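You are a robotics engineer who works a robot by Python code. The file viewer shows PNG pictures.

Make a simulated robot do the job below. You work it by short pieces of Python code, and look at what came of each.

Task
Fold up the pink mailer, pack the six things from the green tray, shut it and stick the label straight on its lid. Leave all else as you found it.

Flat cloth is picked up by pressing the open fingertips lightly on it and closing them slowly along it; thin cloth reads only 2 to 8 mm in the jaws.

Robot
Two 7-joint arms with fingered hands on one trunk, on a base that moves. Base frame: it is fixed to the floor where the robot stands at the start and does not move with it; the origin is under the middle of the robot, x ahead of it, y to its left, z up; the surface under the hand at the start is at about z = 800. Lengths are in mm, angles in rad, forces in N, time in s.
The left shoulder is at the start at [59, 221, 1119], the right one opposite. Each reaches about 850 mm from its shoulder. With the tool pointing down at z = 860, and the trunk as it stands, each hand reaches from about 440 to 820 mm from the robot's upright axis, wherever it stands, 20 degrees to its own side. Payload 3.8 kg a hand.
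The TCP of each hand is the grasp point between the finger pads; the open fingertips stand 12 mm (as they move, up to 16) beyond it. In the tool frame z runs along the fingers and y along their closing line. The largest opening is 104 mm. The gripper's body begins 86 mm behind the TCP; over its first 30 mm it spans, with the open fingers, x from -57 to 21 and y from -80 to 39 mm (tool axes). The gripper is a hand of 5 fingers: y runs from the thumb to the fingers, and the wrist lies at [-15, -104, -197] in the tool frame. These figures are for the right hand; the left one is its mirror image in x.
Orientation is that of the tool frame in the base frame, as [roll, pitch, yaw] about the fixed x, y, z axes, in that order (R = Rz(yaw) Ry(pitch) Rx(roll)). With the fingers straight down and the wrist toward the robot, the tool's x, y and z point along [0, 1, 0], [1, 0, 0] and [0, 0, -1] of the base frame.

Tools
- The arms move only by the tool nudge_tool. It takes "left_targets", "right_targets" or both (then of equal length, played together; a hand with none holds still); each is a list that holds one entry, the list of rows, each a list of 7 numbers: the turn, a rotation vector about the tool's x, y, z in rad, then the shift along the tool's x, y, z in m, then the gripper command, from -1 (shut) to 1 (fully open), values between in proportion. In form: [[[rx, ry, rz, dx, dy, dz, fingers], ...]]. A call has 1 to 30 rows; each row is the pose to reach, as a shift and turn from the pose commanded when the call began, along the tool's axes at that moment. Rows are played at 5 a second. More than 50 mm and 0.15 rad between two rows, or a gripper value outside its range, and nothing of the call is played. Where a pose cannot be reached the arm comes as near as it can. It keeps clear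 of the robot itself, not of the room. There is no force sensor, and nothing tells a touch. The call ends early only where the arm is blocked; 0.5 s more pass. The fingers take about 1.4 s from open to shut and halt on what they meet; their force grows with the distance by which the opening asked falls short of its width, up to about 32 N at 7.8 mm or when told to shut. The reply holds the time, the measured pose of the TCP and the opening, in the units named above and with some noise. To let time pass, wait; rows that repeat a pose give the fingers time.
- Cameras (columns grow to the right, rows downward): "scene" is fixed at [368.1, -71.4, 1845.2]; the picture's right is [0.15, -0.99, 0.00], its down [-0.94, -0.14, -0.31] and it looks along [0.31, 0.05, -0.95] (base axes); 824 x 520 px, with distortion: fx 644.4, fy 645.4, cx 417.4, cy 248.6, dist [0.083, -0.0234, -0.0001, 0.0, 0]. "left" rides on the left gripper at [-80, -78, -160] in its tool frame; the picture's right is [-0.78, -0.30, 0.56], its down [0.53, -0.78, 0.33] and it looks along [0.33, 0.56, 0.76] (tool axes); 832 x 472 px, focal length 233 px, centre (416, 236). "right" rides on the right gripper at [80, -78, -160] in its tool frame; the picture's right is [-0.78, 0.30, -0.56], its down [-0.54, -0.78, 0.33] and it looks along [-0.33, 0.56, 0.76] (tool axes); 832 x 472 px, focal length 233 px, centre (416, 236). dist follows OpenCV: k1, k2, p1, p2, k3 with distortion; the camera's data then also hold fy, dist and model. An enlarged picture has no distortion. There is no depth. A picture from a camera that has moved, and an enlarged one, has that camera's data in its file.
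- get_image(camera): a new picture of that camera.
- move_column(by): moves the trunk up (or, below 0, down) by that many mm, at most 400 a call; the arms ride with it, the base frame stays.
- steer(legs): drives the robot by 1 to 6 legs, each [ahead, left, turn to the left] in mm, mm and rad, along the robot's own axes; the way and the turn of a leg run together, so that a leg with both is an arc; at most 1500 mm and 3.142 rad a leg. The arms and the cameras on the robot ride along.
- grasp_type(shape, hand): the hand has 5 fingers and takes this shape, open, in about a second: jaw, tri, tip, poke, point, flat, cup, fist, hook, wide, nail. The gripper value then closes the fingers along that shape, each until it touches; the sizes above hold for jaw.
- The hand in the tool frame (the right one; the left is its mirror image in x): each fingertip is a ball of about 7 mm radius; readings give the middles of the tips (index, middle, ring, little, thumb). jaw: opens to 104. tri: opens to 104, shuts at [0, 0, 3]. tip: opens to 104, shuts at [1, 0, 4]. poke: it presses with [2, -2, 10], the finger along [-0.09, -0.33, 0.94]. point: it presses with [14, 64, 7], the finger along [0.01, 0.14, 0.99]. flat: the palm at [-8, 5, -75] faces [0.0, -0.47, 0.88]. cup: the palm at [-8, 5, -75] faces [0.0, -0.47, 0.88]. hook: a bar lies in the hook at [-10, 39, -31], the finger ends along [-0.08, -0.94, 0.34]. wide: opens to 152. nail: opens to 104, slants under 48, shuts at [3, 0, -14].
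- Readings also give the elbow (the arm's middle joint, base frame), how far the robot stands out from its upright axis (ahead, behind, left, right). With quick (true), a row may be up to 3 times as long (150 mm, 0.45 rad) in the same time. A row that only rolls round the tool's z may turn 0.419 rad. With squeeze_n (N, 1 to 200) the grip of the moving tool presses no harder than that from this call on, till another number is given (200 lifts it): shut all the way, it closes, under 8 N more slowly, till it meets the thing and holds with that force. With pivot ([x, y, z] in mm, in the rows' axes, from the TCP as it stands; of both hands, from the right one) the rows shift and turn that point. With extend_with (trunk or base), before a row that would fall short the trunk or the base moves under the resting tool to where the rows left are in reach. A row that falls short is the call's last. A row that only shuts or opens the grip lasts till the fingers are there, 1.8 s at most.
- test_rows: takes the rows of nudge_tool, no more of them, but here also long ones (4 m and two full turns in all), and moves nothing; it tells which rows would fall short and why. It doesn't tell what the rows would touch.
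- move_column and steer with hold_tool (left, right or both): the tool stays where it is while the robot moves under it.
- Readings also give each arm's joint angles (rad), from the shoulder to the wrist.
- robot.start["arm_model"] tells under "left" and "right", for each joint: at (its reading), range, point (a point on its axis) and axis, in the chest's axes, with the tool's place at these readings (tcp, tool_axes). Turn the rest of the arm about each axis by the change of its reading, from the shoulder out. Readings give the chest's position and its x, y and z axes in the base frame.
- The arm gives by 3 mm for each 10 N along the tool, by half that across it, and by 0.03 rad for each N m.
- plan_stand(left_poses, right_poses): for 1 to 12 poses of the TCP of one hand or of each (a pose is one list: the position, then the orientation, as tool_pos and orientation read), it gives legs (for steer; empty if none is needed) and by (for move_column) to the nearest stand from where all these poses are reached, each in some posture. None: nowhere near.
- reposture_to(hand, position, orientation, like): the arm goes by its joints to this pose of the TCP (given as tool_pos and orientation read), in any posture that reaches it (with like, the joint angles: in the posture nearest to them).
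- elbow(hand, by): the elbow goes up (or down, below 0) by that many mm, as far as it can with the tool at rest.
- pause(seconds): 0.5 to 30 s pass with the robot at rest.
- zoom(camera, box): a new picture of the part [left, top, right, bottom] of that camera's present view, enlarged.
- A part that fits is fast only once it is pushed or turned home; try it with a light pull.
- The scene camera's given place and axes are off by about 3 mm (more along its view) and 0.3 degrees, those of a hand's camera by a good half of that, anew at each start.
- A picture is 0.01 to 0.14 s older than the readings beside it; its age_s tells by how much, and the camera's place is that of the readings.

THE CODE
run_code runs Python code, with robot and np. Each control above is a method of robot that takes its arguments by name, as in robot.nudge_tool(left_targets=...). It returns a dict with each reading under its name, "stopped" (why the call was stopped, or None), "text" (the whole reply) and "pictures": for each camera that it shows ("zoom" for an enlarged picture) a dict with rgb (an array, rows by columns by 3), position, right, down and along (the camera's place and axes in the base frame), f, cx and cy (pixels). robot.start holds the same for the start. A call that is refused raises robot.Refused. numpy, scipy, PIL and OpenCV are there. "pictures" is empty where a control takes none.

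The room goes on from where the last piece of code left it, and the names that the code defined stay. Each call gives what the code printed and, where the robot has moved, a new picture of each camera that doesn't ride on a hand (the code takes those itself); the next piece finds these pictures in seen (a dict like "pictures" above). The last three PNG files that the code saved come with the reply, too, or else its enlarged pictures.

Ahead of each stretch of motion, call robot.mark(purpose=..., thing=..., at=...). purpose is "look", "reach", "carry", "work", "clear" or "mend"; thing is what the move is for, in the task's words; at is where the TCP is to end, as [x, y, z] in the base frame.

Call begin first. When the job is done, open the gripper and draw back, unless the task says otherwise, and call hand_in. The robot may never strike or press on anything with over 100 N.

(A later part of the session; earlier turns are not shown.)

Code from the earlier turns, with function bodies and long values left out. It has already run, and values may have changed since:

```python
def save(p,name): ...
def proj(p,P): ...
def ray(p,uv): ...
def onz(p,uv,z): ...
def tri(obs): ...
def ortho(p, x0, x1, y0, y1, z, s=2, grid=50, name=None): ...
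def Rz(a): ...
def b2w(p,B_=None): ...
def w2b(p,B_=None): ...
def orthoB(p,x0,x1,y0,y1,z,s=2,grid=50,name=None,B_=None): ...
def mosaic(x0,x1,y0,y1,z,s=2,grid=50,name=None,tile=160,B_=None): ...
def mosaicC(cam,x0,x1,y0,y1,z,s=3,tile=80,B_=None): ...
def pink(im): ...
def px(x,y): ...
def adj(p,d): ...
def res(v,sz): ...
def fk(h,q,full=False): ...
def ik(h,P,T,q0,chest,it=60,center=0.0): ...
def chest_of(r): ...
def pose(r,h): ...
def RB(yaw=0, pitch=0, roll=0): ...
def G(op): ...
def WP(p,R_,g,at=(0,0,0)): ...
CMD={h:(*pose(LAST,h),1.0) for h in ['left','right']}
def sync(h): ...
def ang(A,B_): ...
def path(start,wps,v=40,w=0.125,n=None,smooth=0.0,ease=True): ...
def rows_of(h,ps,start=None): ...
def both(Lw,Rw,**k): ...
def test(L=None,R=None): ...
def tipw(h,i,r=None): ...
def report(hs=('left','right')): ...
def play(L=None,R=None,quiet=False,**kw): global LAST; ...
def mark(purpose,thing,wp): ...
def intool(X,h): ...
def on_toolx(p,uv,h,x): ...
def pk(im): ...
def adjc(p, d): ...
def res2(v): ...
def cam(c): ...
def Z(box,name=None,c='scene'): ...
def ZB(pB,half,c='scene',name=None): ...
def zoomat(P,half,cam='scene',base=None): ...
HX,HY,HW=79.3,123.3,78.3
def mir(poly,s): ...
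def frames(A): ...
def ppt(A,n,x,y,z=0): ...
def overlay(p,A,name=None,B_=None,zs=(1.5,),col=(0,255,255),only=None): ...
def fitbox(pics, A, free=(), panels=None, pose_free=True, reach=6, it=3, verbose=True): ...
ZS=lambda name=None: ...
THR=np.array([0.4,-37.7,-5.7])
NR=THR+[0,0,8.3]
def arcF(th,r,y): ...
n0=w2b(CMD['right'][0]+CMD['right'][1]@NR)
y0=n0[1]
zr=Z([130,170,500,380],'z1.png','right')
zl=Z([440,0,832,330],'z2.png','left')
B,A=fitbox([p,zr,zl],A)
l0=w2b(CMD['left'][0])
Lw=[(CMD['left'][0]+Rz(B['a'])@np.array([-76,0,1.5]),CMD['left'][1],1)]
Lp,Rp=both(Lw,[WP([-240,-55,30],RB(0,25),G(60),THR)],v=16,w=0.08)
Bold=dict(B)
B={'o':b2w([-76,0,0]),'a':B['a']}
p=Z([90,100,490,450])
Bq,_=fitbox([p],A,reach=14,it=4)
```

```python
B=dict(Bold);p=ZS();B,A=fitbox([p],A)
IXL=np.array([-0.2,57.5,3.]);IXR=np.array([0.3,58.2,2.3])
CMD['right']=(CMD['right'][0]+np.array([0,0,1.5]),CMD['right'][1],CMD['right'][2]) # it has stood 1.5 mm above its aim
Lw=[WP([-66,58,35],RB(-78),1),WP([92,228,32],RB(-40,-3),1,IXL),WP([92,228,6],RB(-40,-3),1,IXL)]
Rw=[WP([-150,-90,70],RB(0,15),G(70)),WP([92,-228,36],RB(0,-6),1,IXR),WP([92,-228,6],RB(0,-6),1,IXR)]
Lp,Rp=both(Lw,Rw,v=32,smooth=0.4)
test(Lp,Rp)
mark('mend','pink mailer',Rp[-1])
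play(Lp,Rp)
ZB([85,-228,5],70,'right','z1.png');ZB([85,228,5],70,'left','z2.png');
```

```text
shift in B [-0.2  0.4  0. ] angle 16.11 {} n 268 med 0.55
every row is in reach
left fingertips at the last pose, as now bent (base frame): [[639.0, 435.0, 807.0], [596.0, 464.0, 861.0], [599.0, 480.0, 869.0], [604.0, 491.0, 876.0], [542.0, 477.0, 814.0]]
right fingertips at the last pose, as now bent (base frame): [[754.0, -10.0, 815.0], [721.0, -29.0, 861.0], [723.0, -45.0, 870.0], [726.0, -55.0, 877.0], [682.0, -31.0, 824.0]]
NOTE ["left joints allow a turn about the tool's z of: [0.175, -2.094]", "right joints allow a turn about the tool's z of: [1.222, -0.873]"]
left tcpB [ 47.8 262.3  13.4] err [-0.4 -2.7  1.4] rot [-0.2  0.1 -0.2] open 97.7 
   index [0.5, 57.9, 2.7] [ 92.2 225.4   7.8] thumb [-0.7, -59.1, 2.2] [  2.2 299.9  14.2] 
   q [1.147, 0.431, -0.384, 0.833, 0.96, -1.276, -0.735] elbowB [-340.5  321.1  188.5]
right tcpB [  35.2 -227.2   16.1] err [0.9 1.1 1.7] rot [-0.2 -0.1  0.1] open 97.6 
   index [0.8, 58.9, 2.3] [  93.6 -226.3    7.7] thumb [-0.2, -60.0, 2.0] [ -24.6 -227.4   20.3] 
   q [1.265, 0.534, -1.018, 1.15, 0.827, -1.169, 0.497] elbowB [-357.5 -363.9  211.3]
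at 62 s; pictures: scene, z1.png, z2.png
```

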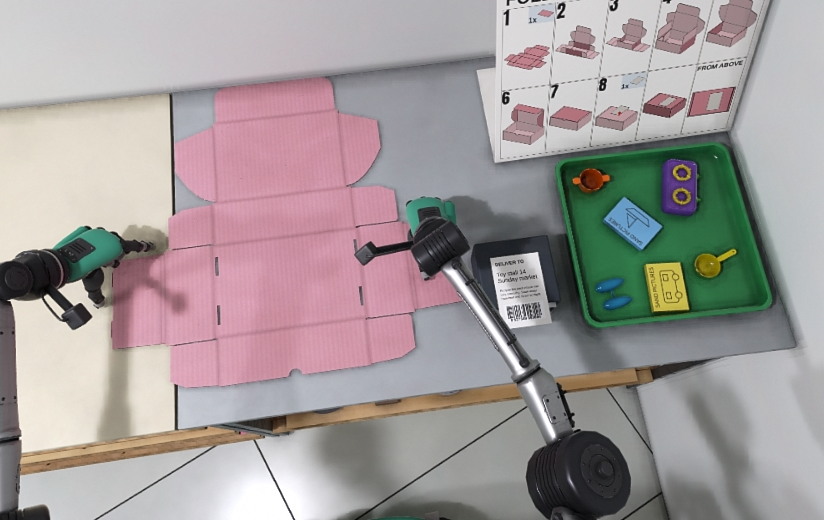

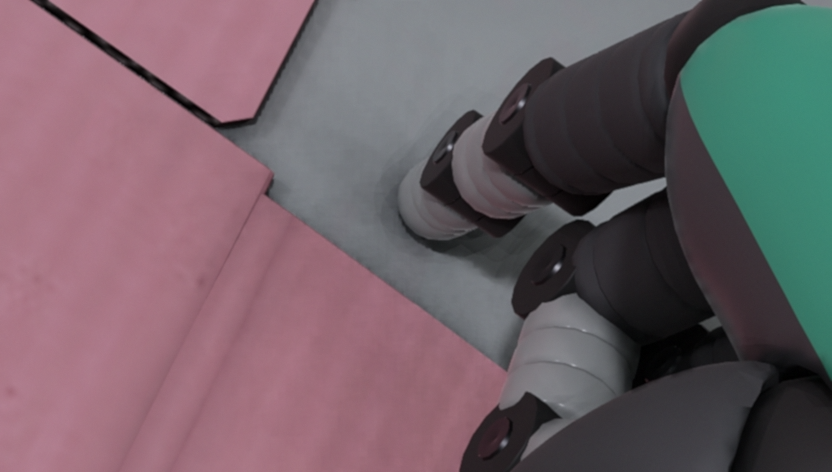

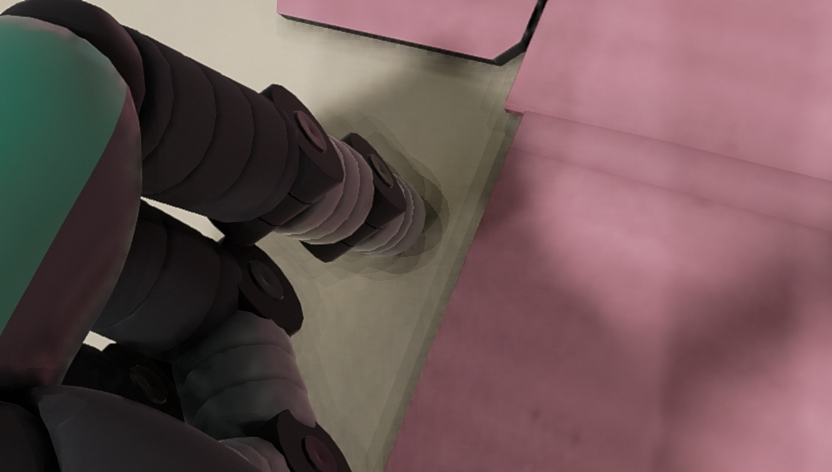

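```python
Lp,Rp=both([WP([82,228,5.3],RB(-40,-3),1,IXL),WP([-8,228,5.3],RB(-40,-3),1,IXL)],[WP([81,-228,5.3],RB(0,-6),1,IXR),WP([-9,-228,5.3],RB(0,-6),1,IXR)],v=12)
mark('work','pink mailer',Rp[-1])
play(Lp,Rp)
Bold=dict(B);B={'o':b2w([-90,0,0]),'a':B['a']}
p=Z([90,100,490,450]);Bq,_=fitbox([p],A,reach=14,it=4);overlay(p,A,'o2.png',B_=Bq);
```

```text
NOTE ["left joints allow a turn about the tool's z of: [1.222, -3.142]", "right joints allow a turn about the tool's z of: [2.269, -1.92]"]
left tcpB [-51.7 264.3  13.5] err [ 0.  -0.7  2.2] rot [-0.4 -0.1  0.1] open 98.6 
   index [-0.3, 59.4, 2.2] [ -6.5 226.    8.6] thumb [-0.7, -59.1, 2.2] [-97.5 301.7  14. ] 
   q [0.731, 0.667, -0.288, 1.489, 1.038, -1.347, -0.482] elbowB [-430.6  379.7  135.3]
right tcpB [ -65.4 -228.4   13.4] err [ 1.3 -0.1 -0.3] rot [-0.1 -0.4  0.1] open 96.3 
   index [0.0, 56.5, 2.0] [  -9.3 -228.3    5.8] thumb [-0.2, -60.0, 2.0] [-125.3 -228.7   17.3] 
   q [1.07, 0.822, -0.979, 1.696, 0.784, -1.264, 0.73] elbowB [-418.7 -432.   198.1]
shift in B [5.5 3.8 0. ] angle 14.37 {} n 269 med 0.71
at 65 s; pictures: scene, o2.png
```

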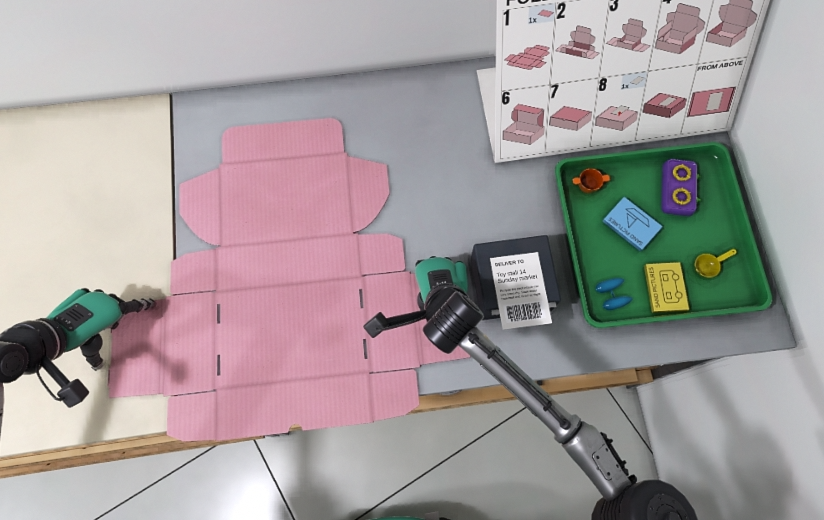

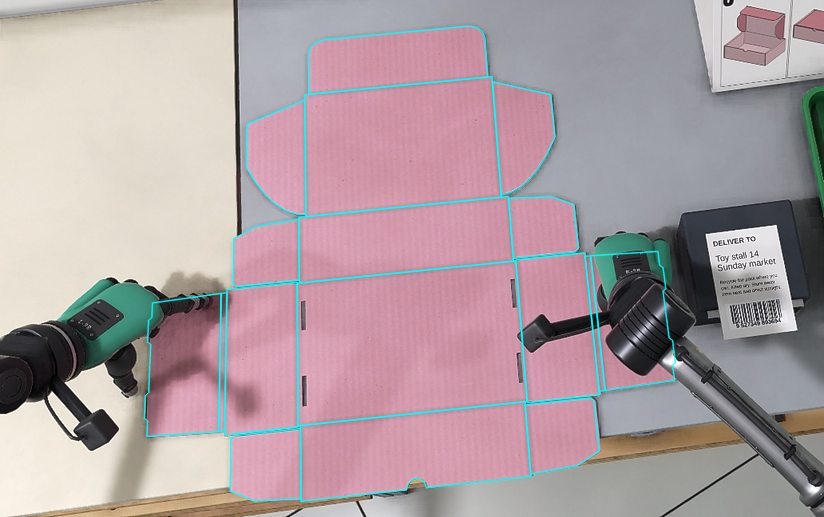

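```python
B=Bq
def up(h,dz,g=None,d=(0,0)): return (CMD[h][0]+Rz(B['a'])@np.array([d[0],d[1],dz]),CMD[h][1],CMD[h][2] if g is None else g)
Lw=[up('left',28,d=(4,0)),WP([28,56,36],RB(-80),1),WP([28,56,8.5],RB(-80),1)]
Rw=[up('right',30,d=(4,0)),WP([-182,-70,30],RB(0,25),G(60),THR),WP([-177,-65,-11],RB(0,25),G(60),THR),WP([-148,-65,-11],RB(0,25),G(60),THR)]
Lp,Rp=both(Lw,Rw,v=30,smooth=0.35)
test(Lp,Rp)
mark('reach','front wall of the mailer',Rp[-1])
play(Lp,Rp)
p=Z([90,100,490,450]);Bq,_=fitbox([p],A);
ZB([-155,-65,0],80,'right','z1.png');
```

```text
every row is in reach
left fingertips at the last pose, as now bent (base frame): [[575.0, 176.0, 809.0], [558.0, 235.0, 858.0], [571.0, 246.0, 866.0], [581.0, 251.0, 873.0], [527.0, 283.0, 808.0]]
right fingertips at the last pose, as now bent (base frame): [[492.0, 91.0, 817.0], [427.0, 64.0, 840.0], [425.0, 47.0, 846.0], [424.0, 35.0, 852.0], [395.0, 65.0, 772.0]]
NOTE ["left joints allow a turn about the tool's z of: [0.698, -2.967]", "right joints allow a turn about the tool's z of: [1.396, -5.411]"]
left tcpB [26.9 54.1 12. ] err [-1.1 -1.9  3.5] rot [-0.2 -0.2 -0.1] open 97.0 
   index [0.0, 57.2, 3.2] [36.8 -2.2  9. ] thumb [-0.7, -59.1, 2.2] [ 16.1 112.2   9.6] 
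   q [0.993, 0.311, -0.562, 1.23, 1.162, -1.466, -0.96] elbowB [-281.1  266.3  142.9]
right tcpB [-109.1  -65.3   -1.9] err [ 2.3  0.1 -1.7] rot [ 0.2 -0.1  0.3] open 60.4 
   index [-0.1, 36.7, -4.4] [-77.7 -65.3  17.6] thumb [0.2, -39.1, -6.2] [-147.1  -65.3  -12.9] 
   q [0.803, 0.658, -1.361, 2.22, -0.321, -1.503, 1.424] elbowB [-349.1 -405.6  122.9]
shift in B [-3.4 -1.   0. ] angle 13.9 {} n 233 med 0.46
at 70 s; pictures: scene, z1.png
```

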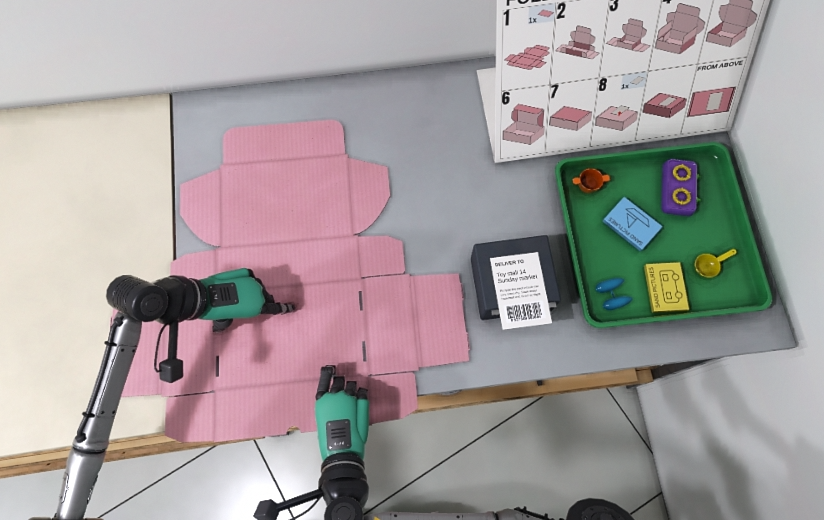

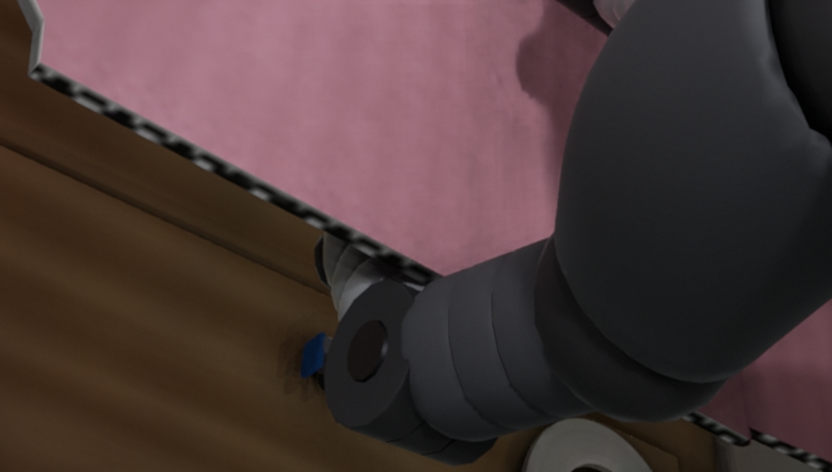

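```python
B=Bq;sync('right')
def Fball(th,r,y,off=8.5):
    t=np.radians(th);return [-HX-r*np.cos(t)-off*np.sin(t),y,1.5+r*np.sin(t)-off*np.cos(t)]
Rw=[WP(Fball(th,66,-66),RB(0,np.interp(th,[0,115],[25,8])),G(60),THR) for th in range(0,116,5)]
Rp=path(CMD['right'],Rw,v=14)
mark('work','front wall of the mailer',Rp[-1])
play(R=Rp)
A={'front':115}
p=Z([90,100,490,450]);overlay(p,A,'o1.png')
pl=cam('left');overlay(pl,A,'o2.png')
Rp=path(CMD['right'],[WP(Fball(95,68,-66),RB(0,8),G(60),THR),WP(Fball(75,76,-66),RB(0,8),G(60),THR)],v=14)
mark('clear','front wall of the mailer',Rp[-1])
play(R=Rp)
pl=cam('left');overlay(pl,{'front':90},'o3.png');
```

```text
NOTE ["right joints allow a turn about the tool's z of: [0.698, -4.014]"]
right tcpB [-22.9 -66.7  66.4] err [-1.9 -0.3  1.9] rot [0.1 0.  0. ] open 60.0 
   index [-0.2, 37.2, -4.7] [ 13.3 -66.9  76.2] thumb [-0.3, -37.1, -6.4] [-60.6 -67.   67.6] 
   q [1.028, 0.513, -1.045, 1.983, 0.307, -1.573, 1.105] elbowB [-283.1 -370.1  155. ]
NOTE ["right joints allow a turn about the tool's z of: [0.524, -4.189]"]
right tcpB [-69.8 -66.1  72.9] err [-0.7  0.3  0.6] rot [ 0.1 -0.1 -0.1] open 60.4 
   index [-0.2, 37.2, -4.7] [-33.6 -66.5  82.8] thumb [-0.4, -38.3, -5.4] [-108.4  -66.5   72.9] 
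   q [0.979, 0.545, -1.054, 2.152, 0.272, -1.684, 1.161] elbowB [-294.1 -378.1  152.8]
at 75 s; pictures: scene, o1.png, o2.png, o3.png
```

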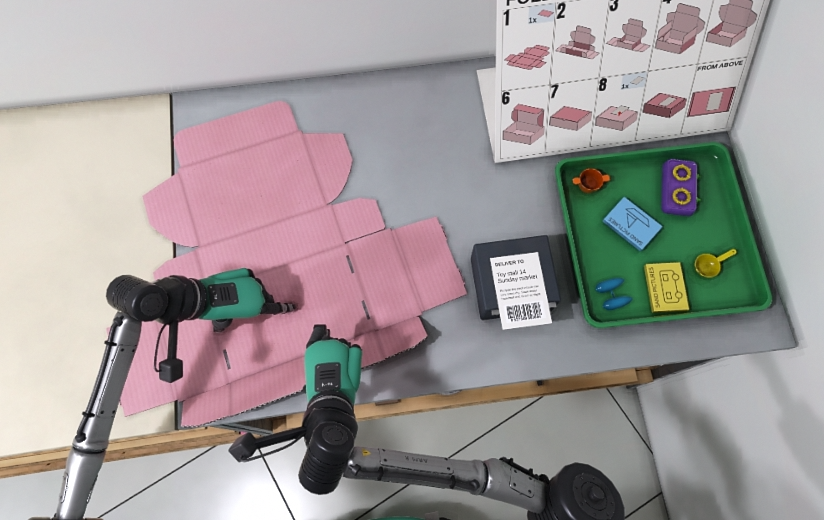

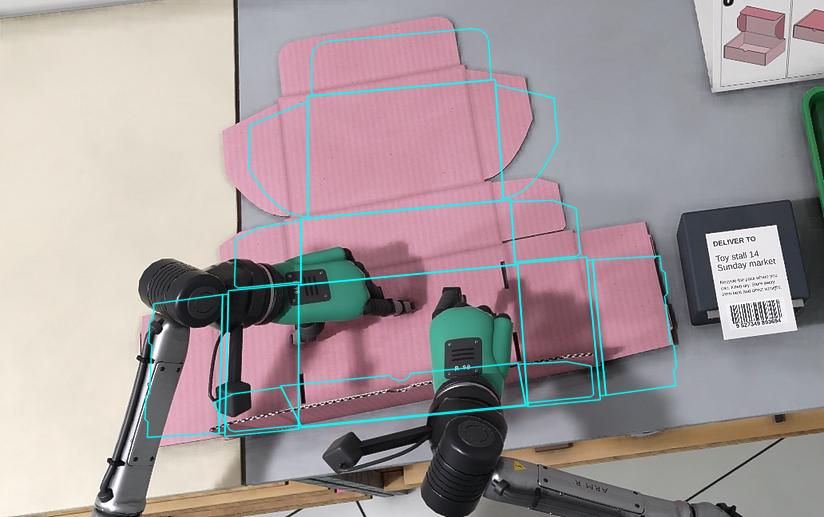

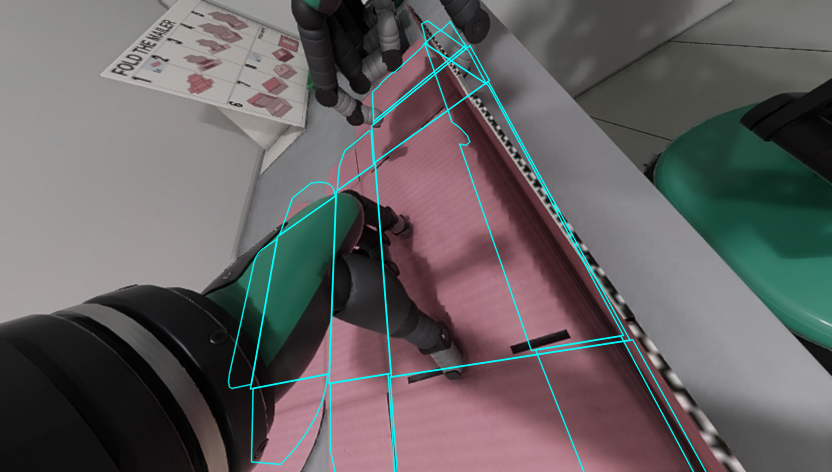

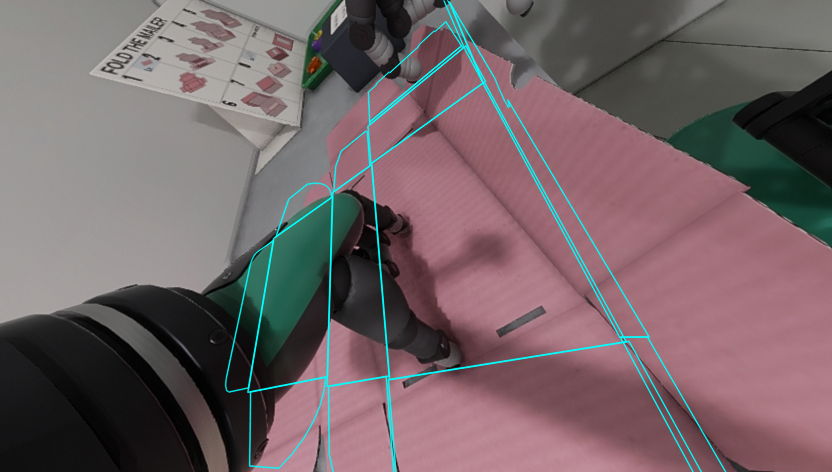

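```python
Bprev=dict(B)
p=Z([90,70,490,450],'z1.png')
a=onz(p,proj(p,b2w([0,0,3])),803)
S=cam('scene')
c1=onz(S,(436,216),803);c2=onz(S,(125,416),803)
print(w2b(c1),w2b(c2))
d=c1-c2;a_=np.arctan2(d[1],d[0])-np.arctan2(-284.5*2,73.5*2)
B={'o':np.r_[(c1+c2)[:2]/2,800],'a':a_}
A={'front':60}
for k in range(2): B,A=fitbox([p],A,free=['front'],reach=10)
overlay(p,A,'o1.png')
report()
for k in range(3):
    r=robot.test_rows(left_targets=[[[0,0,0,0,0,0,1]]]);print(r['left fingertips at the last pose, as now bent (base frame)'])
p2=Z([90,70,490,450]);fitbox([p2],A,free=['front']);
```

```text
[ 178.8 -256.6    3. ] [-104.7  258.7    3. ]
shift in B [ 0.8 -1.2  0. ] angle 28.26 {'front': np.float64(50.4)} n 237 med 0.39
shift in B [0. 0. 0.] angle 28.26 {'front': np.float64(50.3)} n 237 med 0.38
left tcpB [ 5.2 55.5 11.8] err [-2.  -1.6  3.3] rot [ 0.  -0.2 -0.1] open 98.2 
   index [1.7, 58.8, 2.3] [ 2.8 -3.2  9.5] thumb [-0.2, -58.5, 1.9] [  9.1 113.9   9.9] 
   q [0.993, 0.309, -0.562, 1.229, 1.162, -1.468, -0.962] elbowB [-243.7  337.   144.6]
right tcpB [-120.9  -37.4   72.9] err [-0.6  0.4  0.6] rot [ 0.1 -0.1 -0.1] open 60.4 
   index [-0.2, 37.2, -4.7] [-86.  -46.7  82.8] thumb [-0.4, -38.3, -5.4] [-158.5  -28.1   72.9] 
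   q [0.979, 0.545, -1.054, 2.152, 0.272, -1.684, 1.161] elbowB [-415.6 -284.   152.8]
[[576.0, 175.0, 809.0], [558.0, 235.0, 858.0], [571.0, 246.0, 866.0], [581.0, 251.0, 873.0], [527.0, 283.0, 808.0]]
[[576.0, 175.0, 809.0], [558.0, 235.0, 858.0], [571.0, 246.0, 866.0], [581.0, 251.0, 873.0], [527.0, 283.0, 808.0]]
[[576.0, 175.0, 809.0], [558.0, 235.0, 858.0], [571.0, 246.0, 866.0], [581.0, 251.0, 873.0], [527.0, 283.0, 808.0]]
shift in B [ 0.2 -0.1  0. ] angle 28.23 {'front': np.float64(49.8)} n 175 med 0.19
at 75 s; pictures: scene, z1.png, o1.png
```

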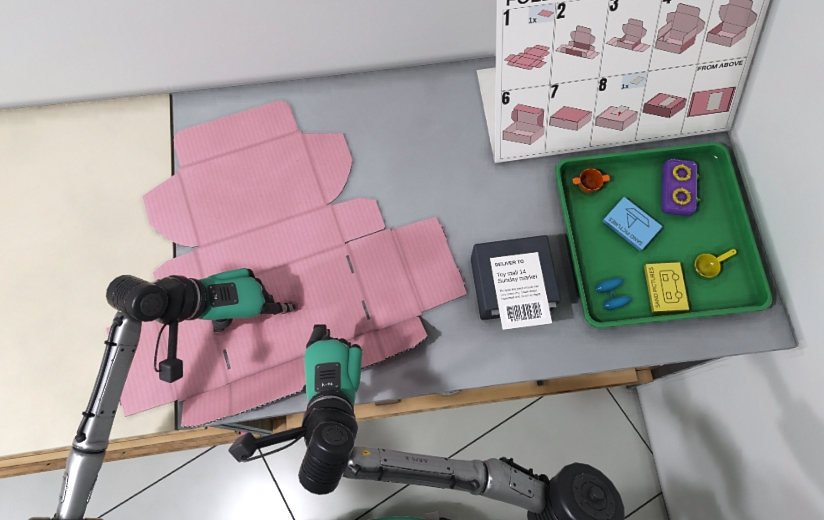

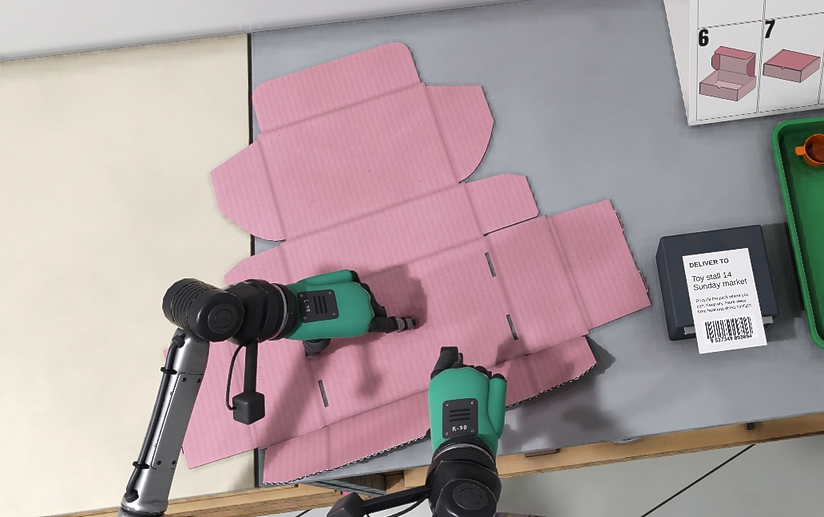

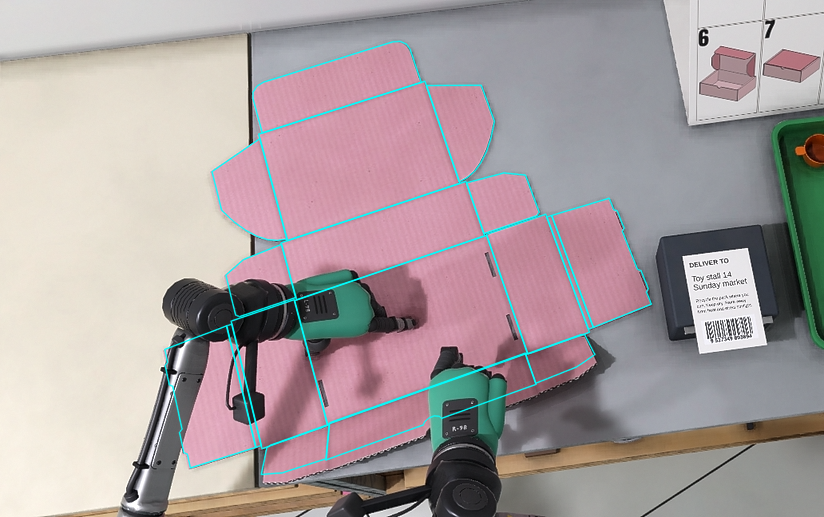

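```python
pl=cam('left');pr=cam('right');ps=Z([150,290,460,470])
ims=[]
for p_,n in ((pl,'o1.png'),(pr,'o2.png'),(ps,'o3.png')):
    q=dict(p_)
    for a_,col in ((25,(255,255,0)),(35,(0,255,0)),(45,(0,255,255))):
        q['rgb']=overlay(q,{'front':a_},only=['front','efL','efR'],col=col)
    save(q,n)
```

```text
at 75 s; pictures: o1.png, o2.png, o3.png
```

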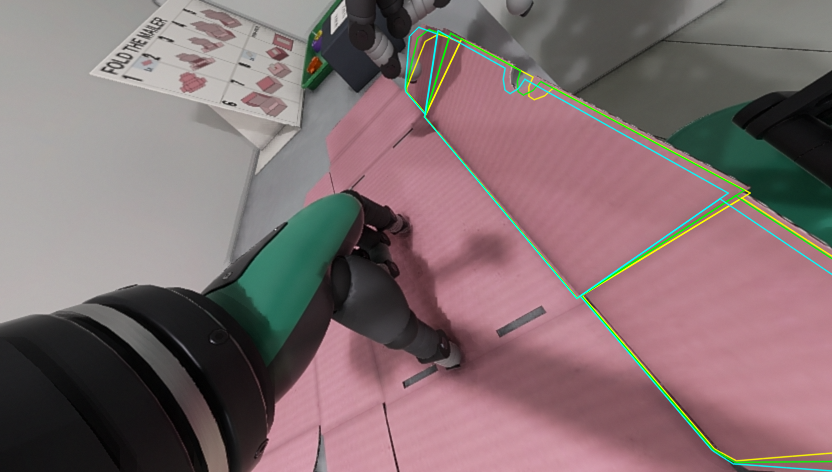

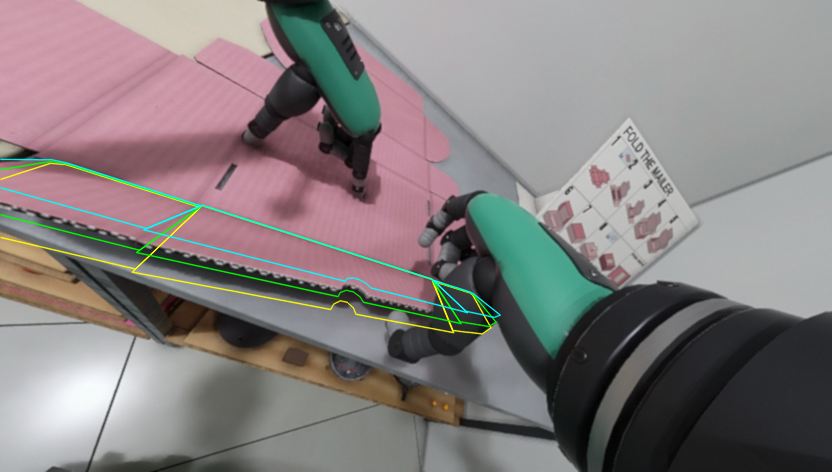

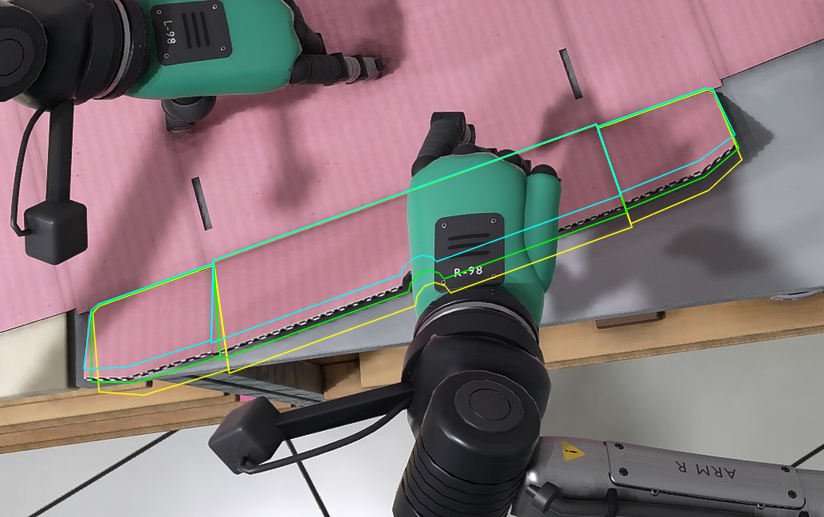

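```python
A={'front':38}
Lp=path(CMD['left'],[up('left',14),WP([32,52,32],RB(-90),1)],v=14,smooth=0.4)
Rp=path(CMD['right'],[WP([-168,-45,50],RB(-5,18),G(60),THR),WP([-158,-58,31],RB(0,25),G(60),THR)],n=len(Lp),smooth=0.4)
mark('mend','front wall of the mailer',Rp[-1])
play(Lp,Rp,quiet=True)
LAST=robot.grasp_type(shape='jaw',hand='left')
report(['left'])
sync('left')
Lp=path(CMD['left'],[WP([32,52,16],RB(-90),1),WP([32,52,3.5],RB(-90),1)],v=8)
mark('reach','pink mailer',Lp[-1])
play(Lp)
p=Z([90,70,490,450]);Bq,_=fitbox([p],A,panels=['lid','tuck','wL','wR','ebR','ebL','iR','iL','oR','oL'])
ZB([32,52,5],110,'right','z1.png');
```

```text
NOTE ["left joints allow a turn about the tool's z of: [0.524, -3.142]", "right joints allow a turn about the tool's z of: [1.571, -4.538]"]
left tcpB [30.3 52.2 33.1] err [-1.7  0.2  1.1] rot [-0.1  0.2 -0.2] open 100.1 
   index [-5.6, 55.5, 3.9] [24.5 -3.3 29.4] thumb [0.1, -59.7, 2.5] [ 30.6 111.9  30.4] 
   q [1.08, 0.276, -0.553, 1.136, 1.145, -1.466, -0.923] elbowB [-230.7  323.8  163.2]
NOTE ["left joints allow a turn about the tool's z of: [0.524, -2.967]"]
left tcpB [33.6 51.5 12.1] err [ 1.6 -0.5  8.6] rot [-1.2 -0.7 -0.1] open 101.5 
   index [-5.6, 55.5, 3.9] [27.9 -4.   9.3] thumb [0.0, -60.9, 0.7] [ 33.7 112.4  10.1] 
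   q [1.056, 0.265, -0.552, 1.091, 1.143, -1.414, -0.979] elbowB [-233.9  323.1  159.1]
shift in B [ 0.2 -0.1  0. ] angle 28.24 {} n 160 med 0.19
at 79 s; pictures: scene, z1.png
```

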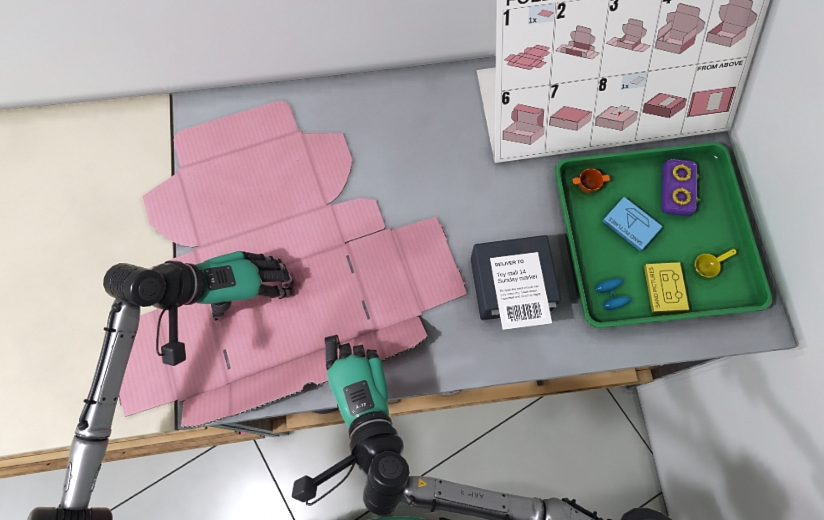

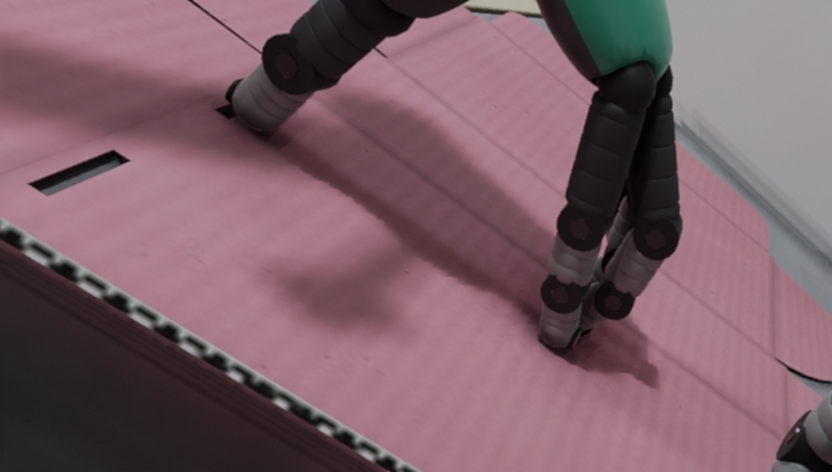

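```python
B=Bq;sync('right')
Rw=[WP(Fball(th,66,-62),RB(0,np.interp(th,[30,90,155],[25,15,3])),G(60),THR) for th in range(35,156,5)]
Rp=path(CMD['right'],Rw,v=18)
Rp2=path(Rp[-1],[WP(Fball(th,68,-62),RB(0,np.interp(th,[80,155],[10,3])),G(60),THR) for th in range(150,74,-5)],v=24)
mark('work','front wall of the mailer',Rp[-1])
play(R=Rp,quiet=True);S1=cam('scene');pl1=cam('left');r1=LAST
mark('clear','front wall of the mailer',Rp2[-1])
play(R=Rp2)
overlay(pl1,{'front':155},'o1.png')
p=Z([90,70,490,450]);Bq,_=fitbox([p],A,panels=['lid','tuck','wL','wR','ebR','ebL','iR','iL','oR','oL'],reach=10)
overlay(p,{'front':90},'o2.png',B_=Bq)
pl=cam('left');overlay(pl,{'front':90},'o3.png',B_=Bq);report(['left'])
```

```text
NOTE ["right joints allow a turn about the tool's z of: [1.745, -1.571]"]
NOTE ["right joints allow a turn about the tool's z of: [1.047, -3.665]"]
right tcpB [-65.1 -60.3  65.4] err [ 1.9  2.1 -0.5] rot [-0.   0.1  0. ] open 60.3 
   index [-0.2, 37.2, -4.7] [-29.2 -60.5  76.4] thumb [0.0, -37.7, -6.1] [-103.3  -60.3   64.9] 
   q [1.082, 0.66, -1.082, 1.984, 0.471, -1.288, 0.927] elbowB [-419.2 -314.7  180.1]
shift in B [ 6.1 -1.6  0. ] angle 30.16 {} n 217 med 0.36
left tcpB [34.5 49.1 13.9] err [ 2.7 -3.  10.4] rot [-1.6 -0.6 -0. ] open 94.0 
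   index [-7.1, 57.5, 3.3] [27.5 -8.5 12.1] thumb [-1.0, -56.7, 0.6] [ 33.5 105.7  11.7] 
   q [1.052, 0.265, -0.548, 1.096, 1.145, -1.407, -0.977] elbowB [-233.5  322.8  156.2]
at 87 s; pictures: scene, o1.png, o2.png, o3.png
```

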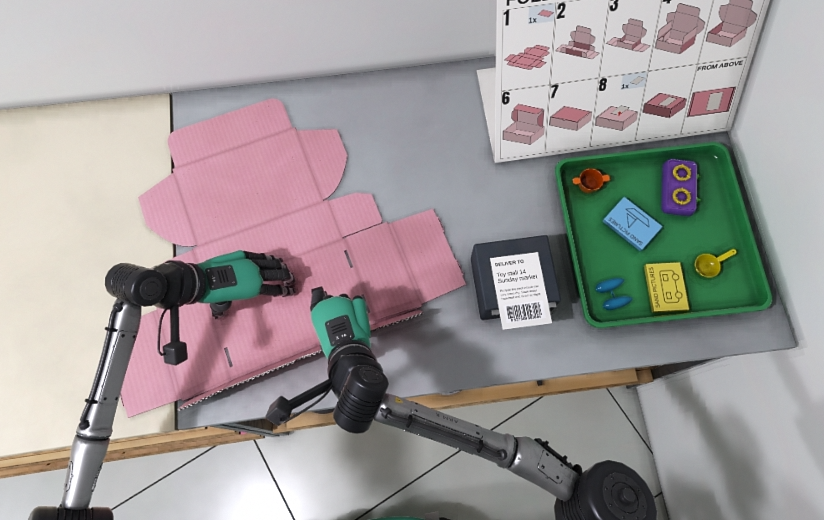

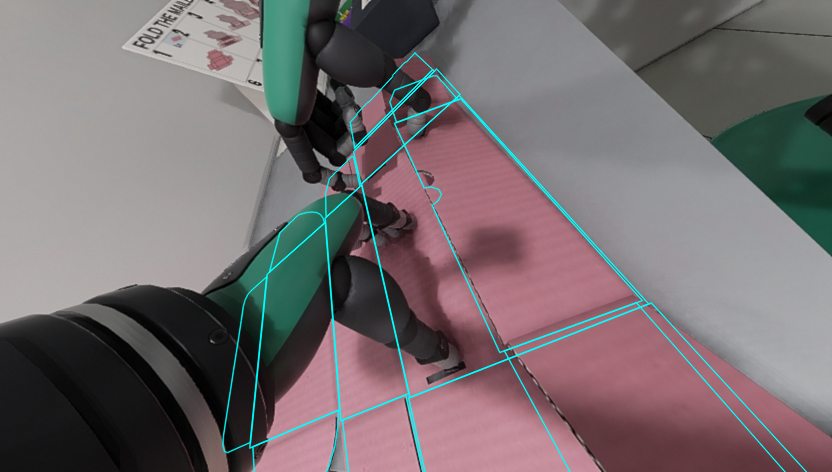

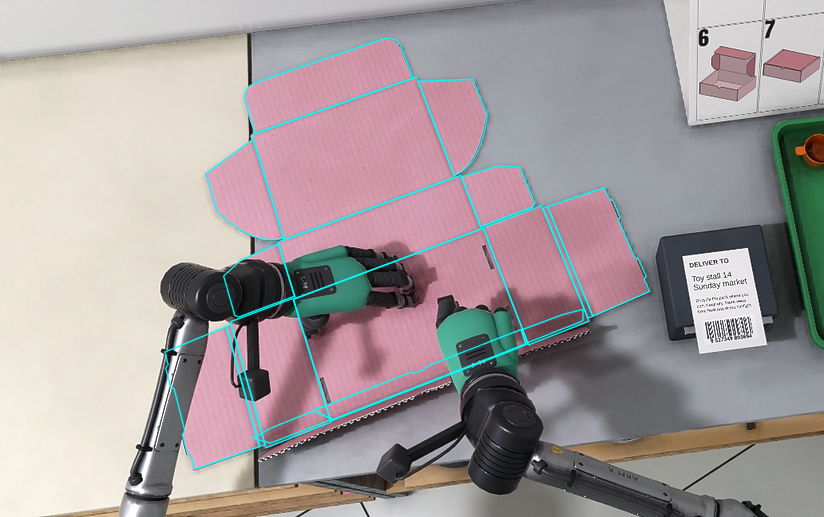

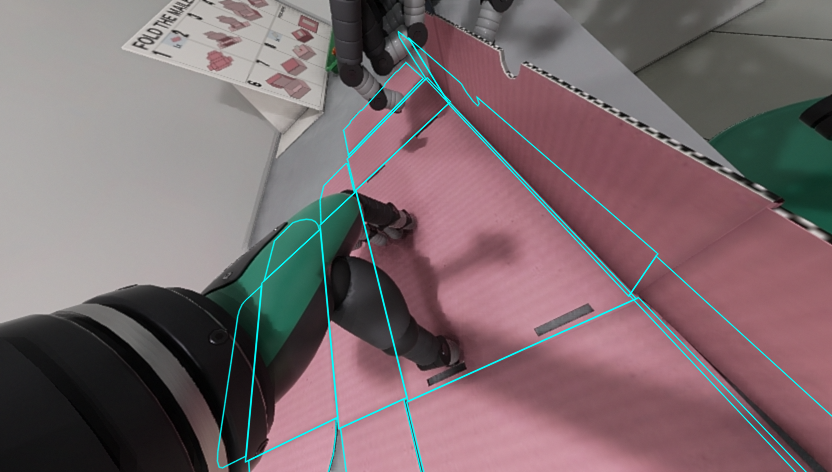

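```python
B=Bq
print(LAST['left_fingertips'])
for k in range(4):
    LAST=robot.pause(seconds=0.5)
    P,T=pose(LAST,'left')
    print(LAST['clock'],w2b(P),LAST['left_opening'],LAST['left_fingertips'],[round(w2b(tipw('left',i))[2],1) for i in range(5)])
p=Z([90,70,490,450]);Bq,_=fitbox([p],A,panels=['lid','tuck','wL','wR','ebR','ebL','iR','iL','oR','oL'],reach=10)
ZB([-100,-60,65],60,'right','z1.png');ZB([-100,-60,65],60,'left','z2.png');ZB([30,0,5],70,'right','z3.png');
```

```text
[[-7.1, 57.5, 3.3], [10.8, 59.0, 5.5], [28.6, 60.5, 0.3], [43.1, 57.7, -19.2], [-1.0, -56.7, 0.6]]
89.5 [30.  49.7 13.4] 94.0 [[-7.1, 57.5, 3.3], [11.3, 58.7, 4.5], [28.6, 60.5, 0.3], [43.1, 57.7, -19.2], [-1.0, -56.7, 0.6]] [np.float64(11.2), np.float64(10.2), np.float64(14.7), np.float64(34.3), np.float64(11.6)]
90.1 [30.2 50.2 13.5] 94.0 [[-7.1, 57.5, 3.3], [11.3, 58.7, 4.5], [28.6, 60.5, 0.3], [43.1, 57.7, -19.2], [-1.6, -56.2, 0.8]] [np.float64(11.3), np.float64(10.3), np.float64(14.8), np.float64(34.4), np.float64(11.5)]
90.7 [30.  50.  13.5] 94.0 [[-7.1, 57.5, 3.3], [11.3, 58.7, 4.5], [28.6, 60.5, 0.3], [43.1, 57.7, -19.2], [-0.3, -57.2, 1.0]] [np.float64(11.4), np.float64(10.5), np.float64(14.9), np.float64(34.5), np.float64(11.2)]
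91.3 [30.  50.  13.5] 94.0 [[-7.1, 57.5, 3.3], [11.3, 58.7, 4.5], [28.6, 60.5, 0.3], [43.1, 57.7, -19.2], [-0.3, -57.2, 1.0]] [np.float64(11.4), np.float64(10.5), np.float64(14.9), np.float64(34.5), np.float64(11.2)]
shift in B [-0.  -0.1  0. ] angle 30.19 {} n 217 med 0.39
at 96 s; pictures: scene, z1.png, z2.png, z3.png
```

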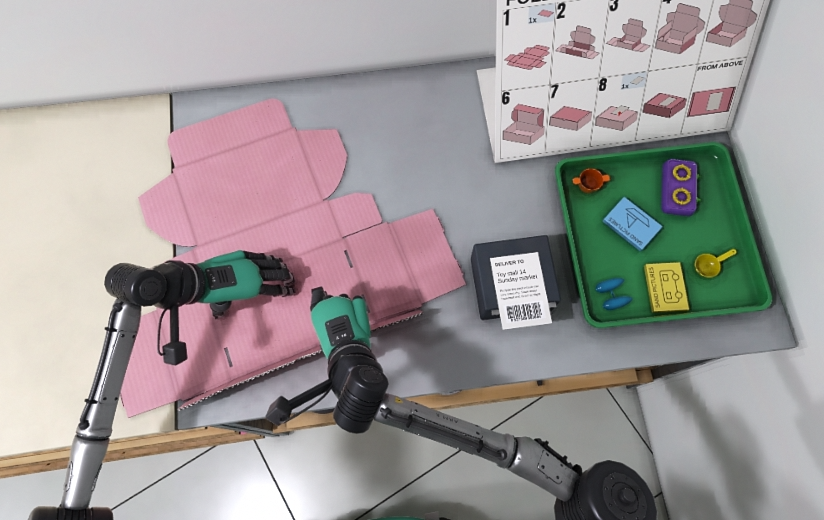

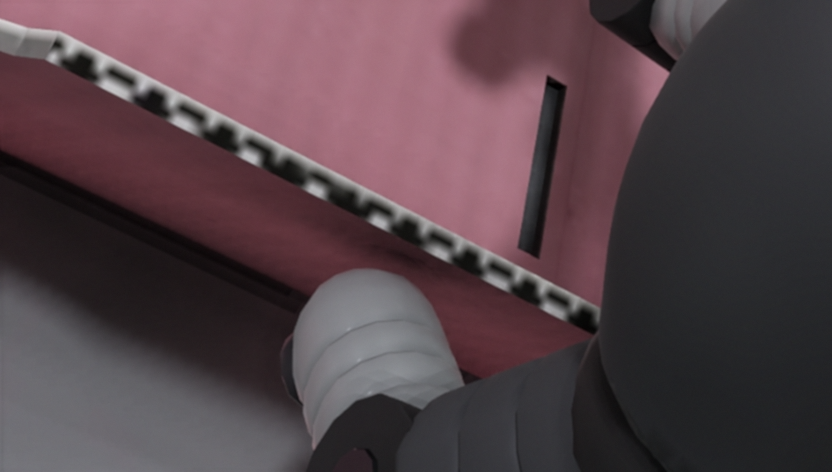

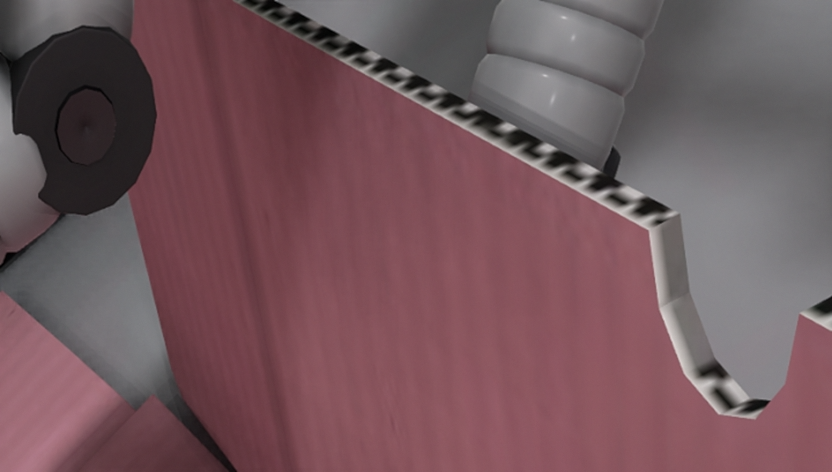

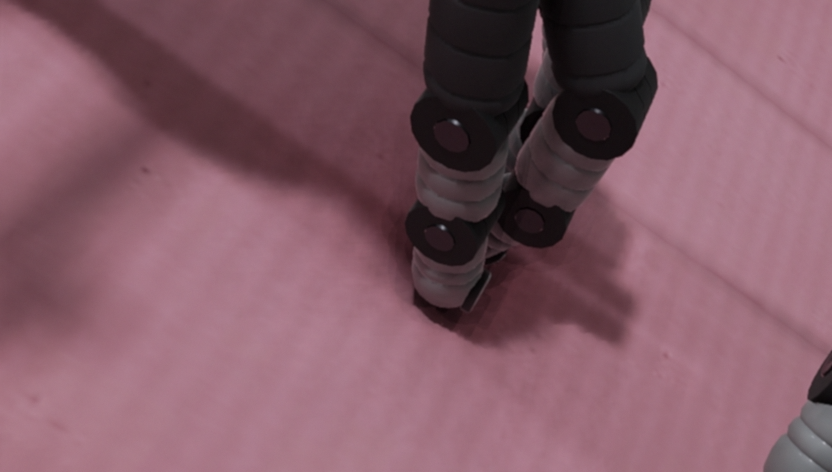

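```python
B=Bq
def angle_of(p,uv,A,n,xy,key,z=0,rng=(-30,190)):
    # the angle of one crease that puts a panel point on the ray of a pixel
    ts=np.arange(*rng,0.25);e=[np.linalg.norm(proj(p,b2w(ppt({**A,key:t},n,*xy,z)))-uv) for t in ts];i=int(np.argmin(e));return ts[i],round(e[i],1)
pz=ZB([-100,-60,65],60,'left')
print(angle_of(pz,(652,230),A,'front',(-157.8,-10.5),'front',1.5),angle_of(pz,(680,213),A,'front',(-157.8,-10.5),'front',-1.5))
pz2=ZB([-100,-60,65],60,'right')
print(angle_of(pz2,(62,35),A,'front',(-157.8,-10.5),'front',1.5),angle_of(pz2,(48,60),A,'front',(-157.8,-10.5),'front',-1.5))
X,e=tri([(pz,(666,221)),(pz2,(55,47))]);print(w2b(X),e,np.degrees(np.arctan2(w2b(X)[2]-1.5,-HX-w2b(X)[0])))
print(w2b(tipw('right',4)))
overlay(pl1,{'front':150},'o1.png');save(S1,'o2.png')
print(w2b(tipw('right',4,r1)))
```

```text
(np.float64(69.75), np.float64(9.6)) (np.float64(70.0), np.float64(12.6))
(np.float64(70.75), np.float64(8.4)) (np.float64(71.0), np.float64(7.3))
[-106.   -10.7   76.5] [0.4 0.4] 70.43419663269069
[-111.4  -55.    64.5]
[-37.2 -57.3  47.6]
at 100 s; pictures: o1.png, o2.png
```

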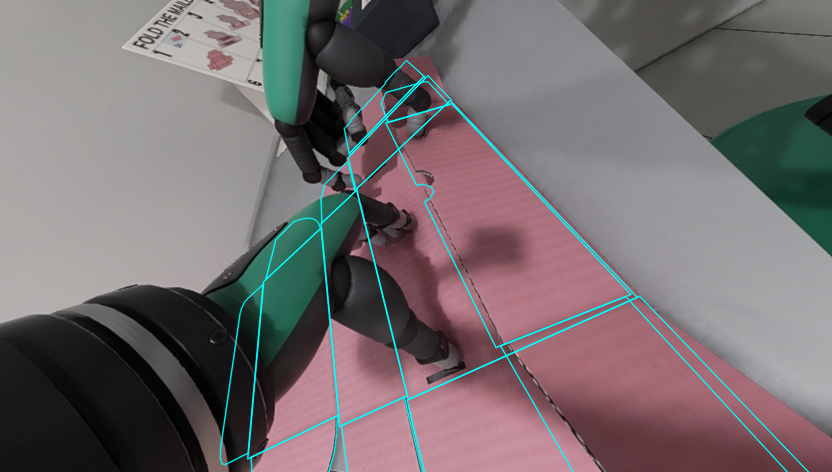

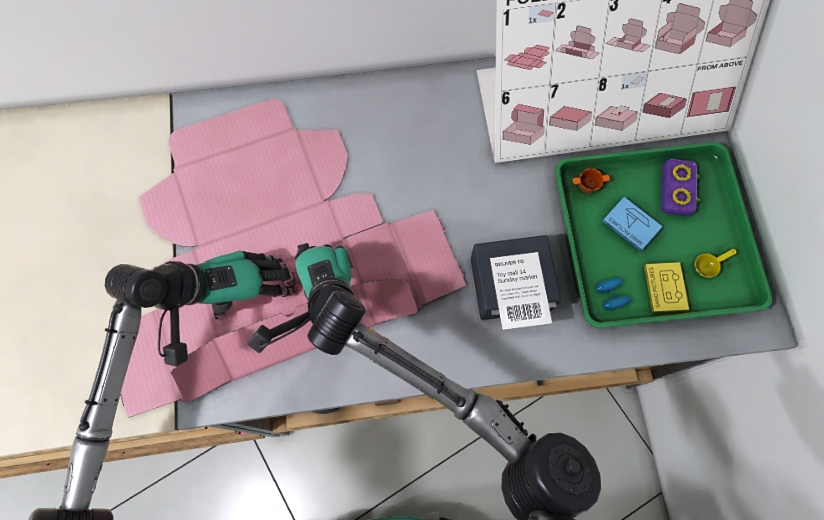

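```python
sync('right')
Rw=[WP(Fball(th,64,-58),RB(0,8),G(60),THR) for th in range(75,171,5)]+[WP([-14,-58,13.5],RB(0,8),G(60),THR)]
Rp=path(CMD['right'],Rw,v=22)
Rp2=path(Rp[-1],[WP(Fball(th,66,-58),RB(0,8),G(60),THR) for th in range(165,69,-5)],v=28)
mark('work','front wall of the mailer',Rp[-1])
play(R=Rp,quiet=True);S1=cam('scene');pl1=cam('left');r1=LAST
mark('clear','front wall of the mailer',Rp2[-1])
play(R=Rp2)
p=Z([90,70,490,450]);B,_=fitbox([p],A,panels=['lid','tuck','wL','wR','ebR','ebL','iR','iL','oR','oL'],reach=10)
overlay(pl1,{'front':175},'o1.png');print(w2b(tipw('right',4,r1)))
overlay(p,{'front':90},'o2.png')
pl=cam('left');overlay(pl,{'front':90},'o3.png');
```

```text
NOTE ["right joints allow a turn about the tool's z of: [1.745, -1.571]"]
NOTE ["right joints allow a turn about the tool's z of: [2.269, -3.491]"]
right tcpB [-71.1 -61.2  59.9] err [ 0.6 -2.8 -0.3] rot [ 0.1 -0.1  0. ] open 60.4 
   index [-0.2, 37.2, -4.7] [-34.9 -61.4  69.8] thumb [-0.2, -37.9, -5.8] [-109.5  -61.4   60.3] 
   q [1.094, 0.665, -1.08, 1.955, 0.531, -1.264, 0.873] elbowB [-436.1 -299.5  183.5]
shift in B [6.2 2.2 0. ] angle 32.65 {} n 57 med 0.25
[-30.3 -61.   42.4]
at 105 s; pictures: scene, o1.png, o2.png, o3.png
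```

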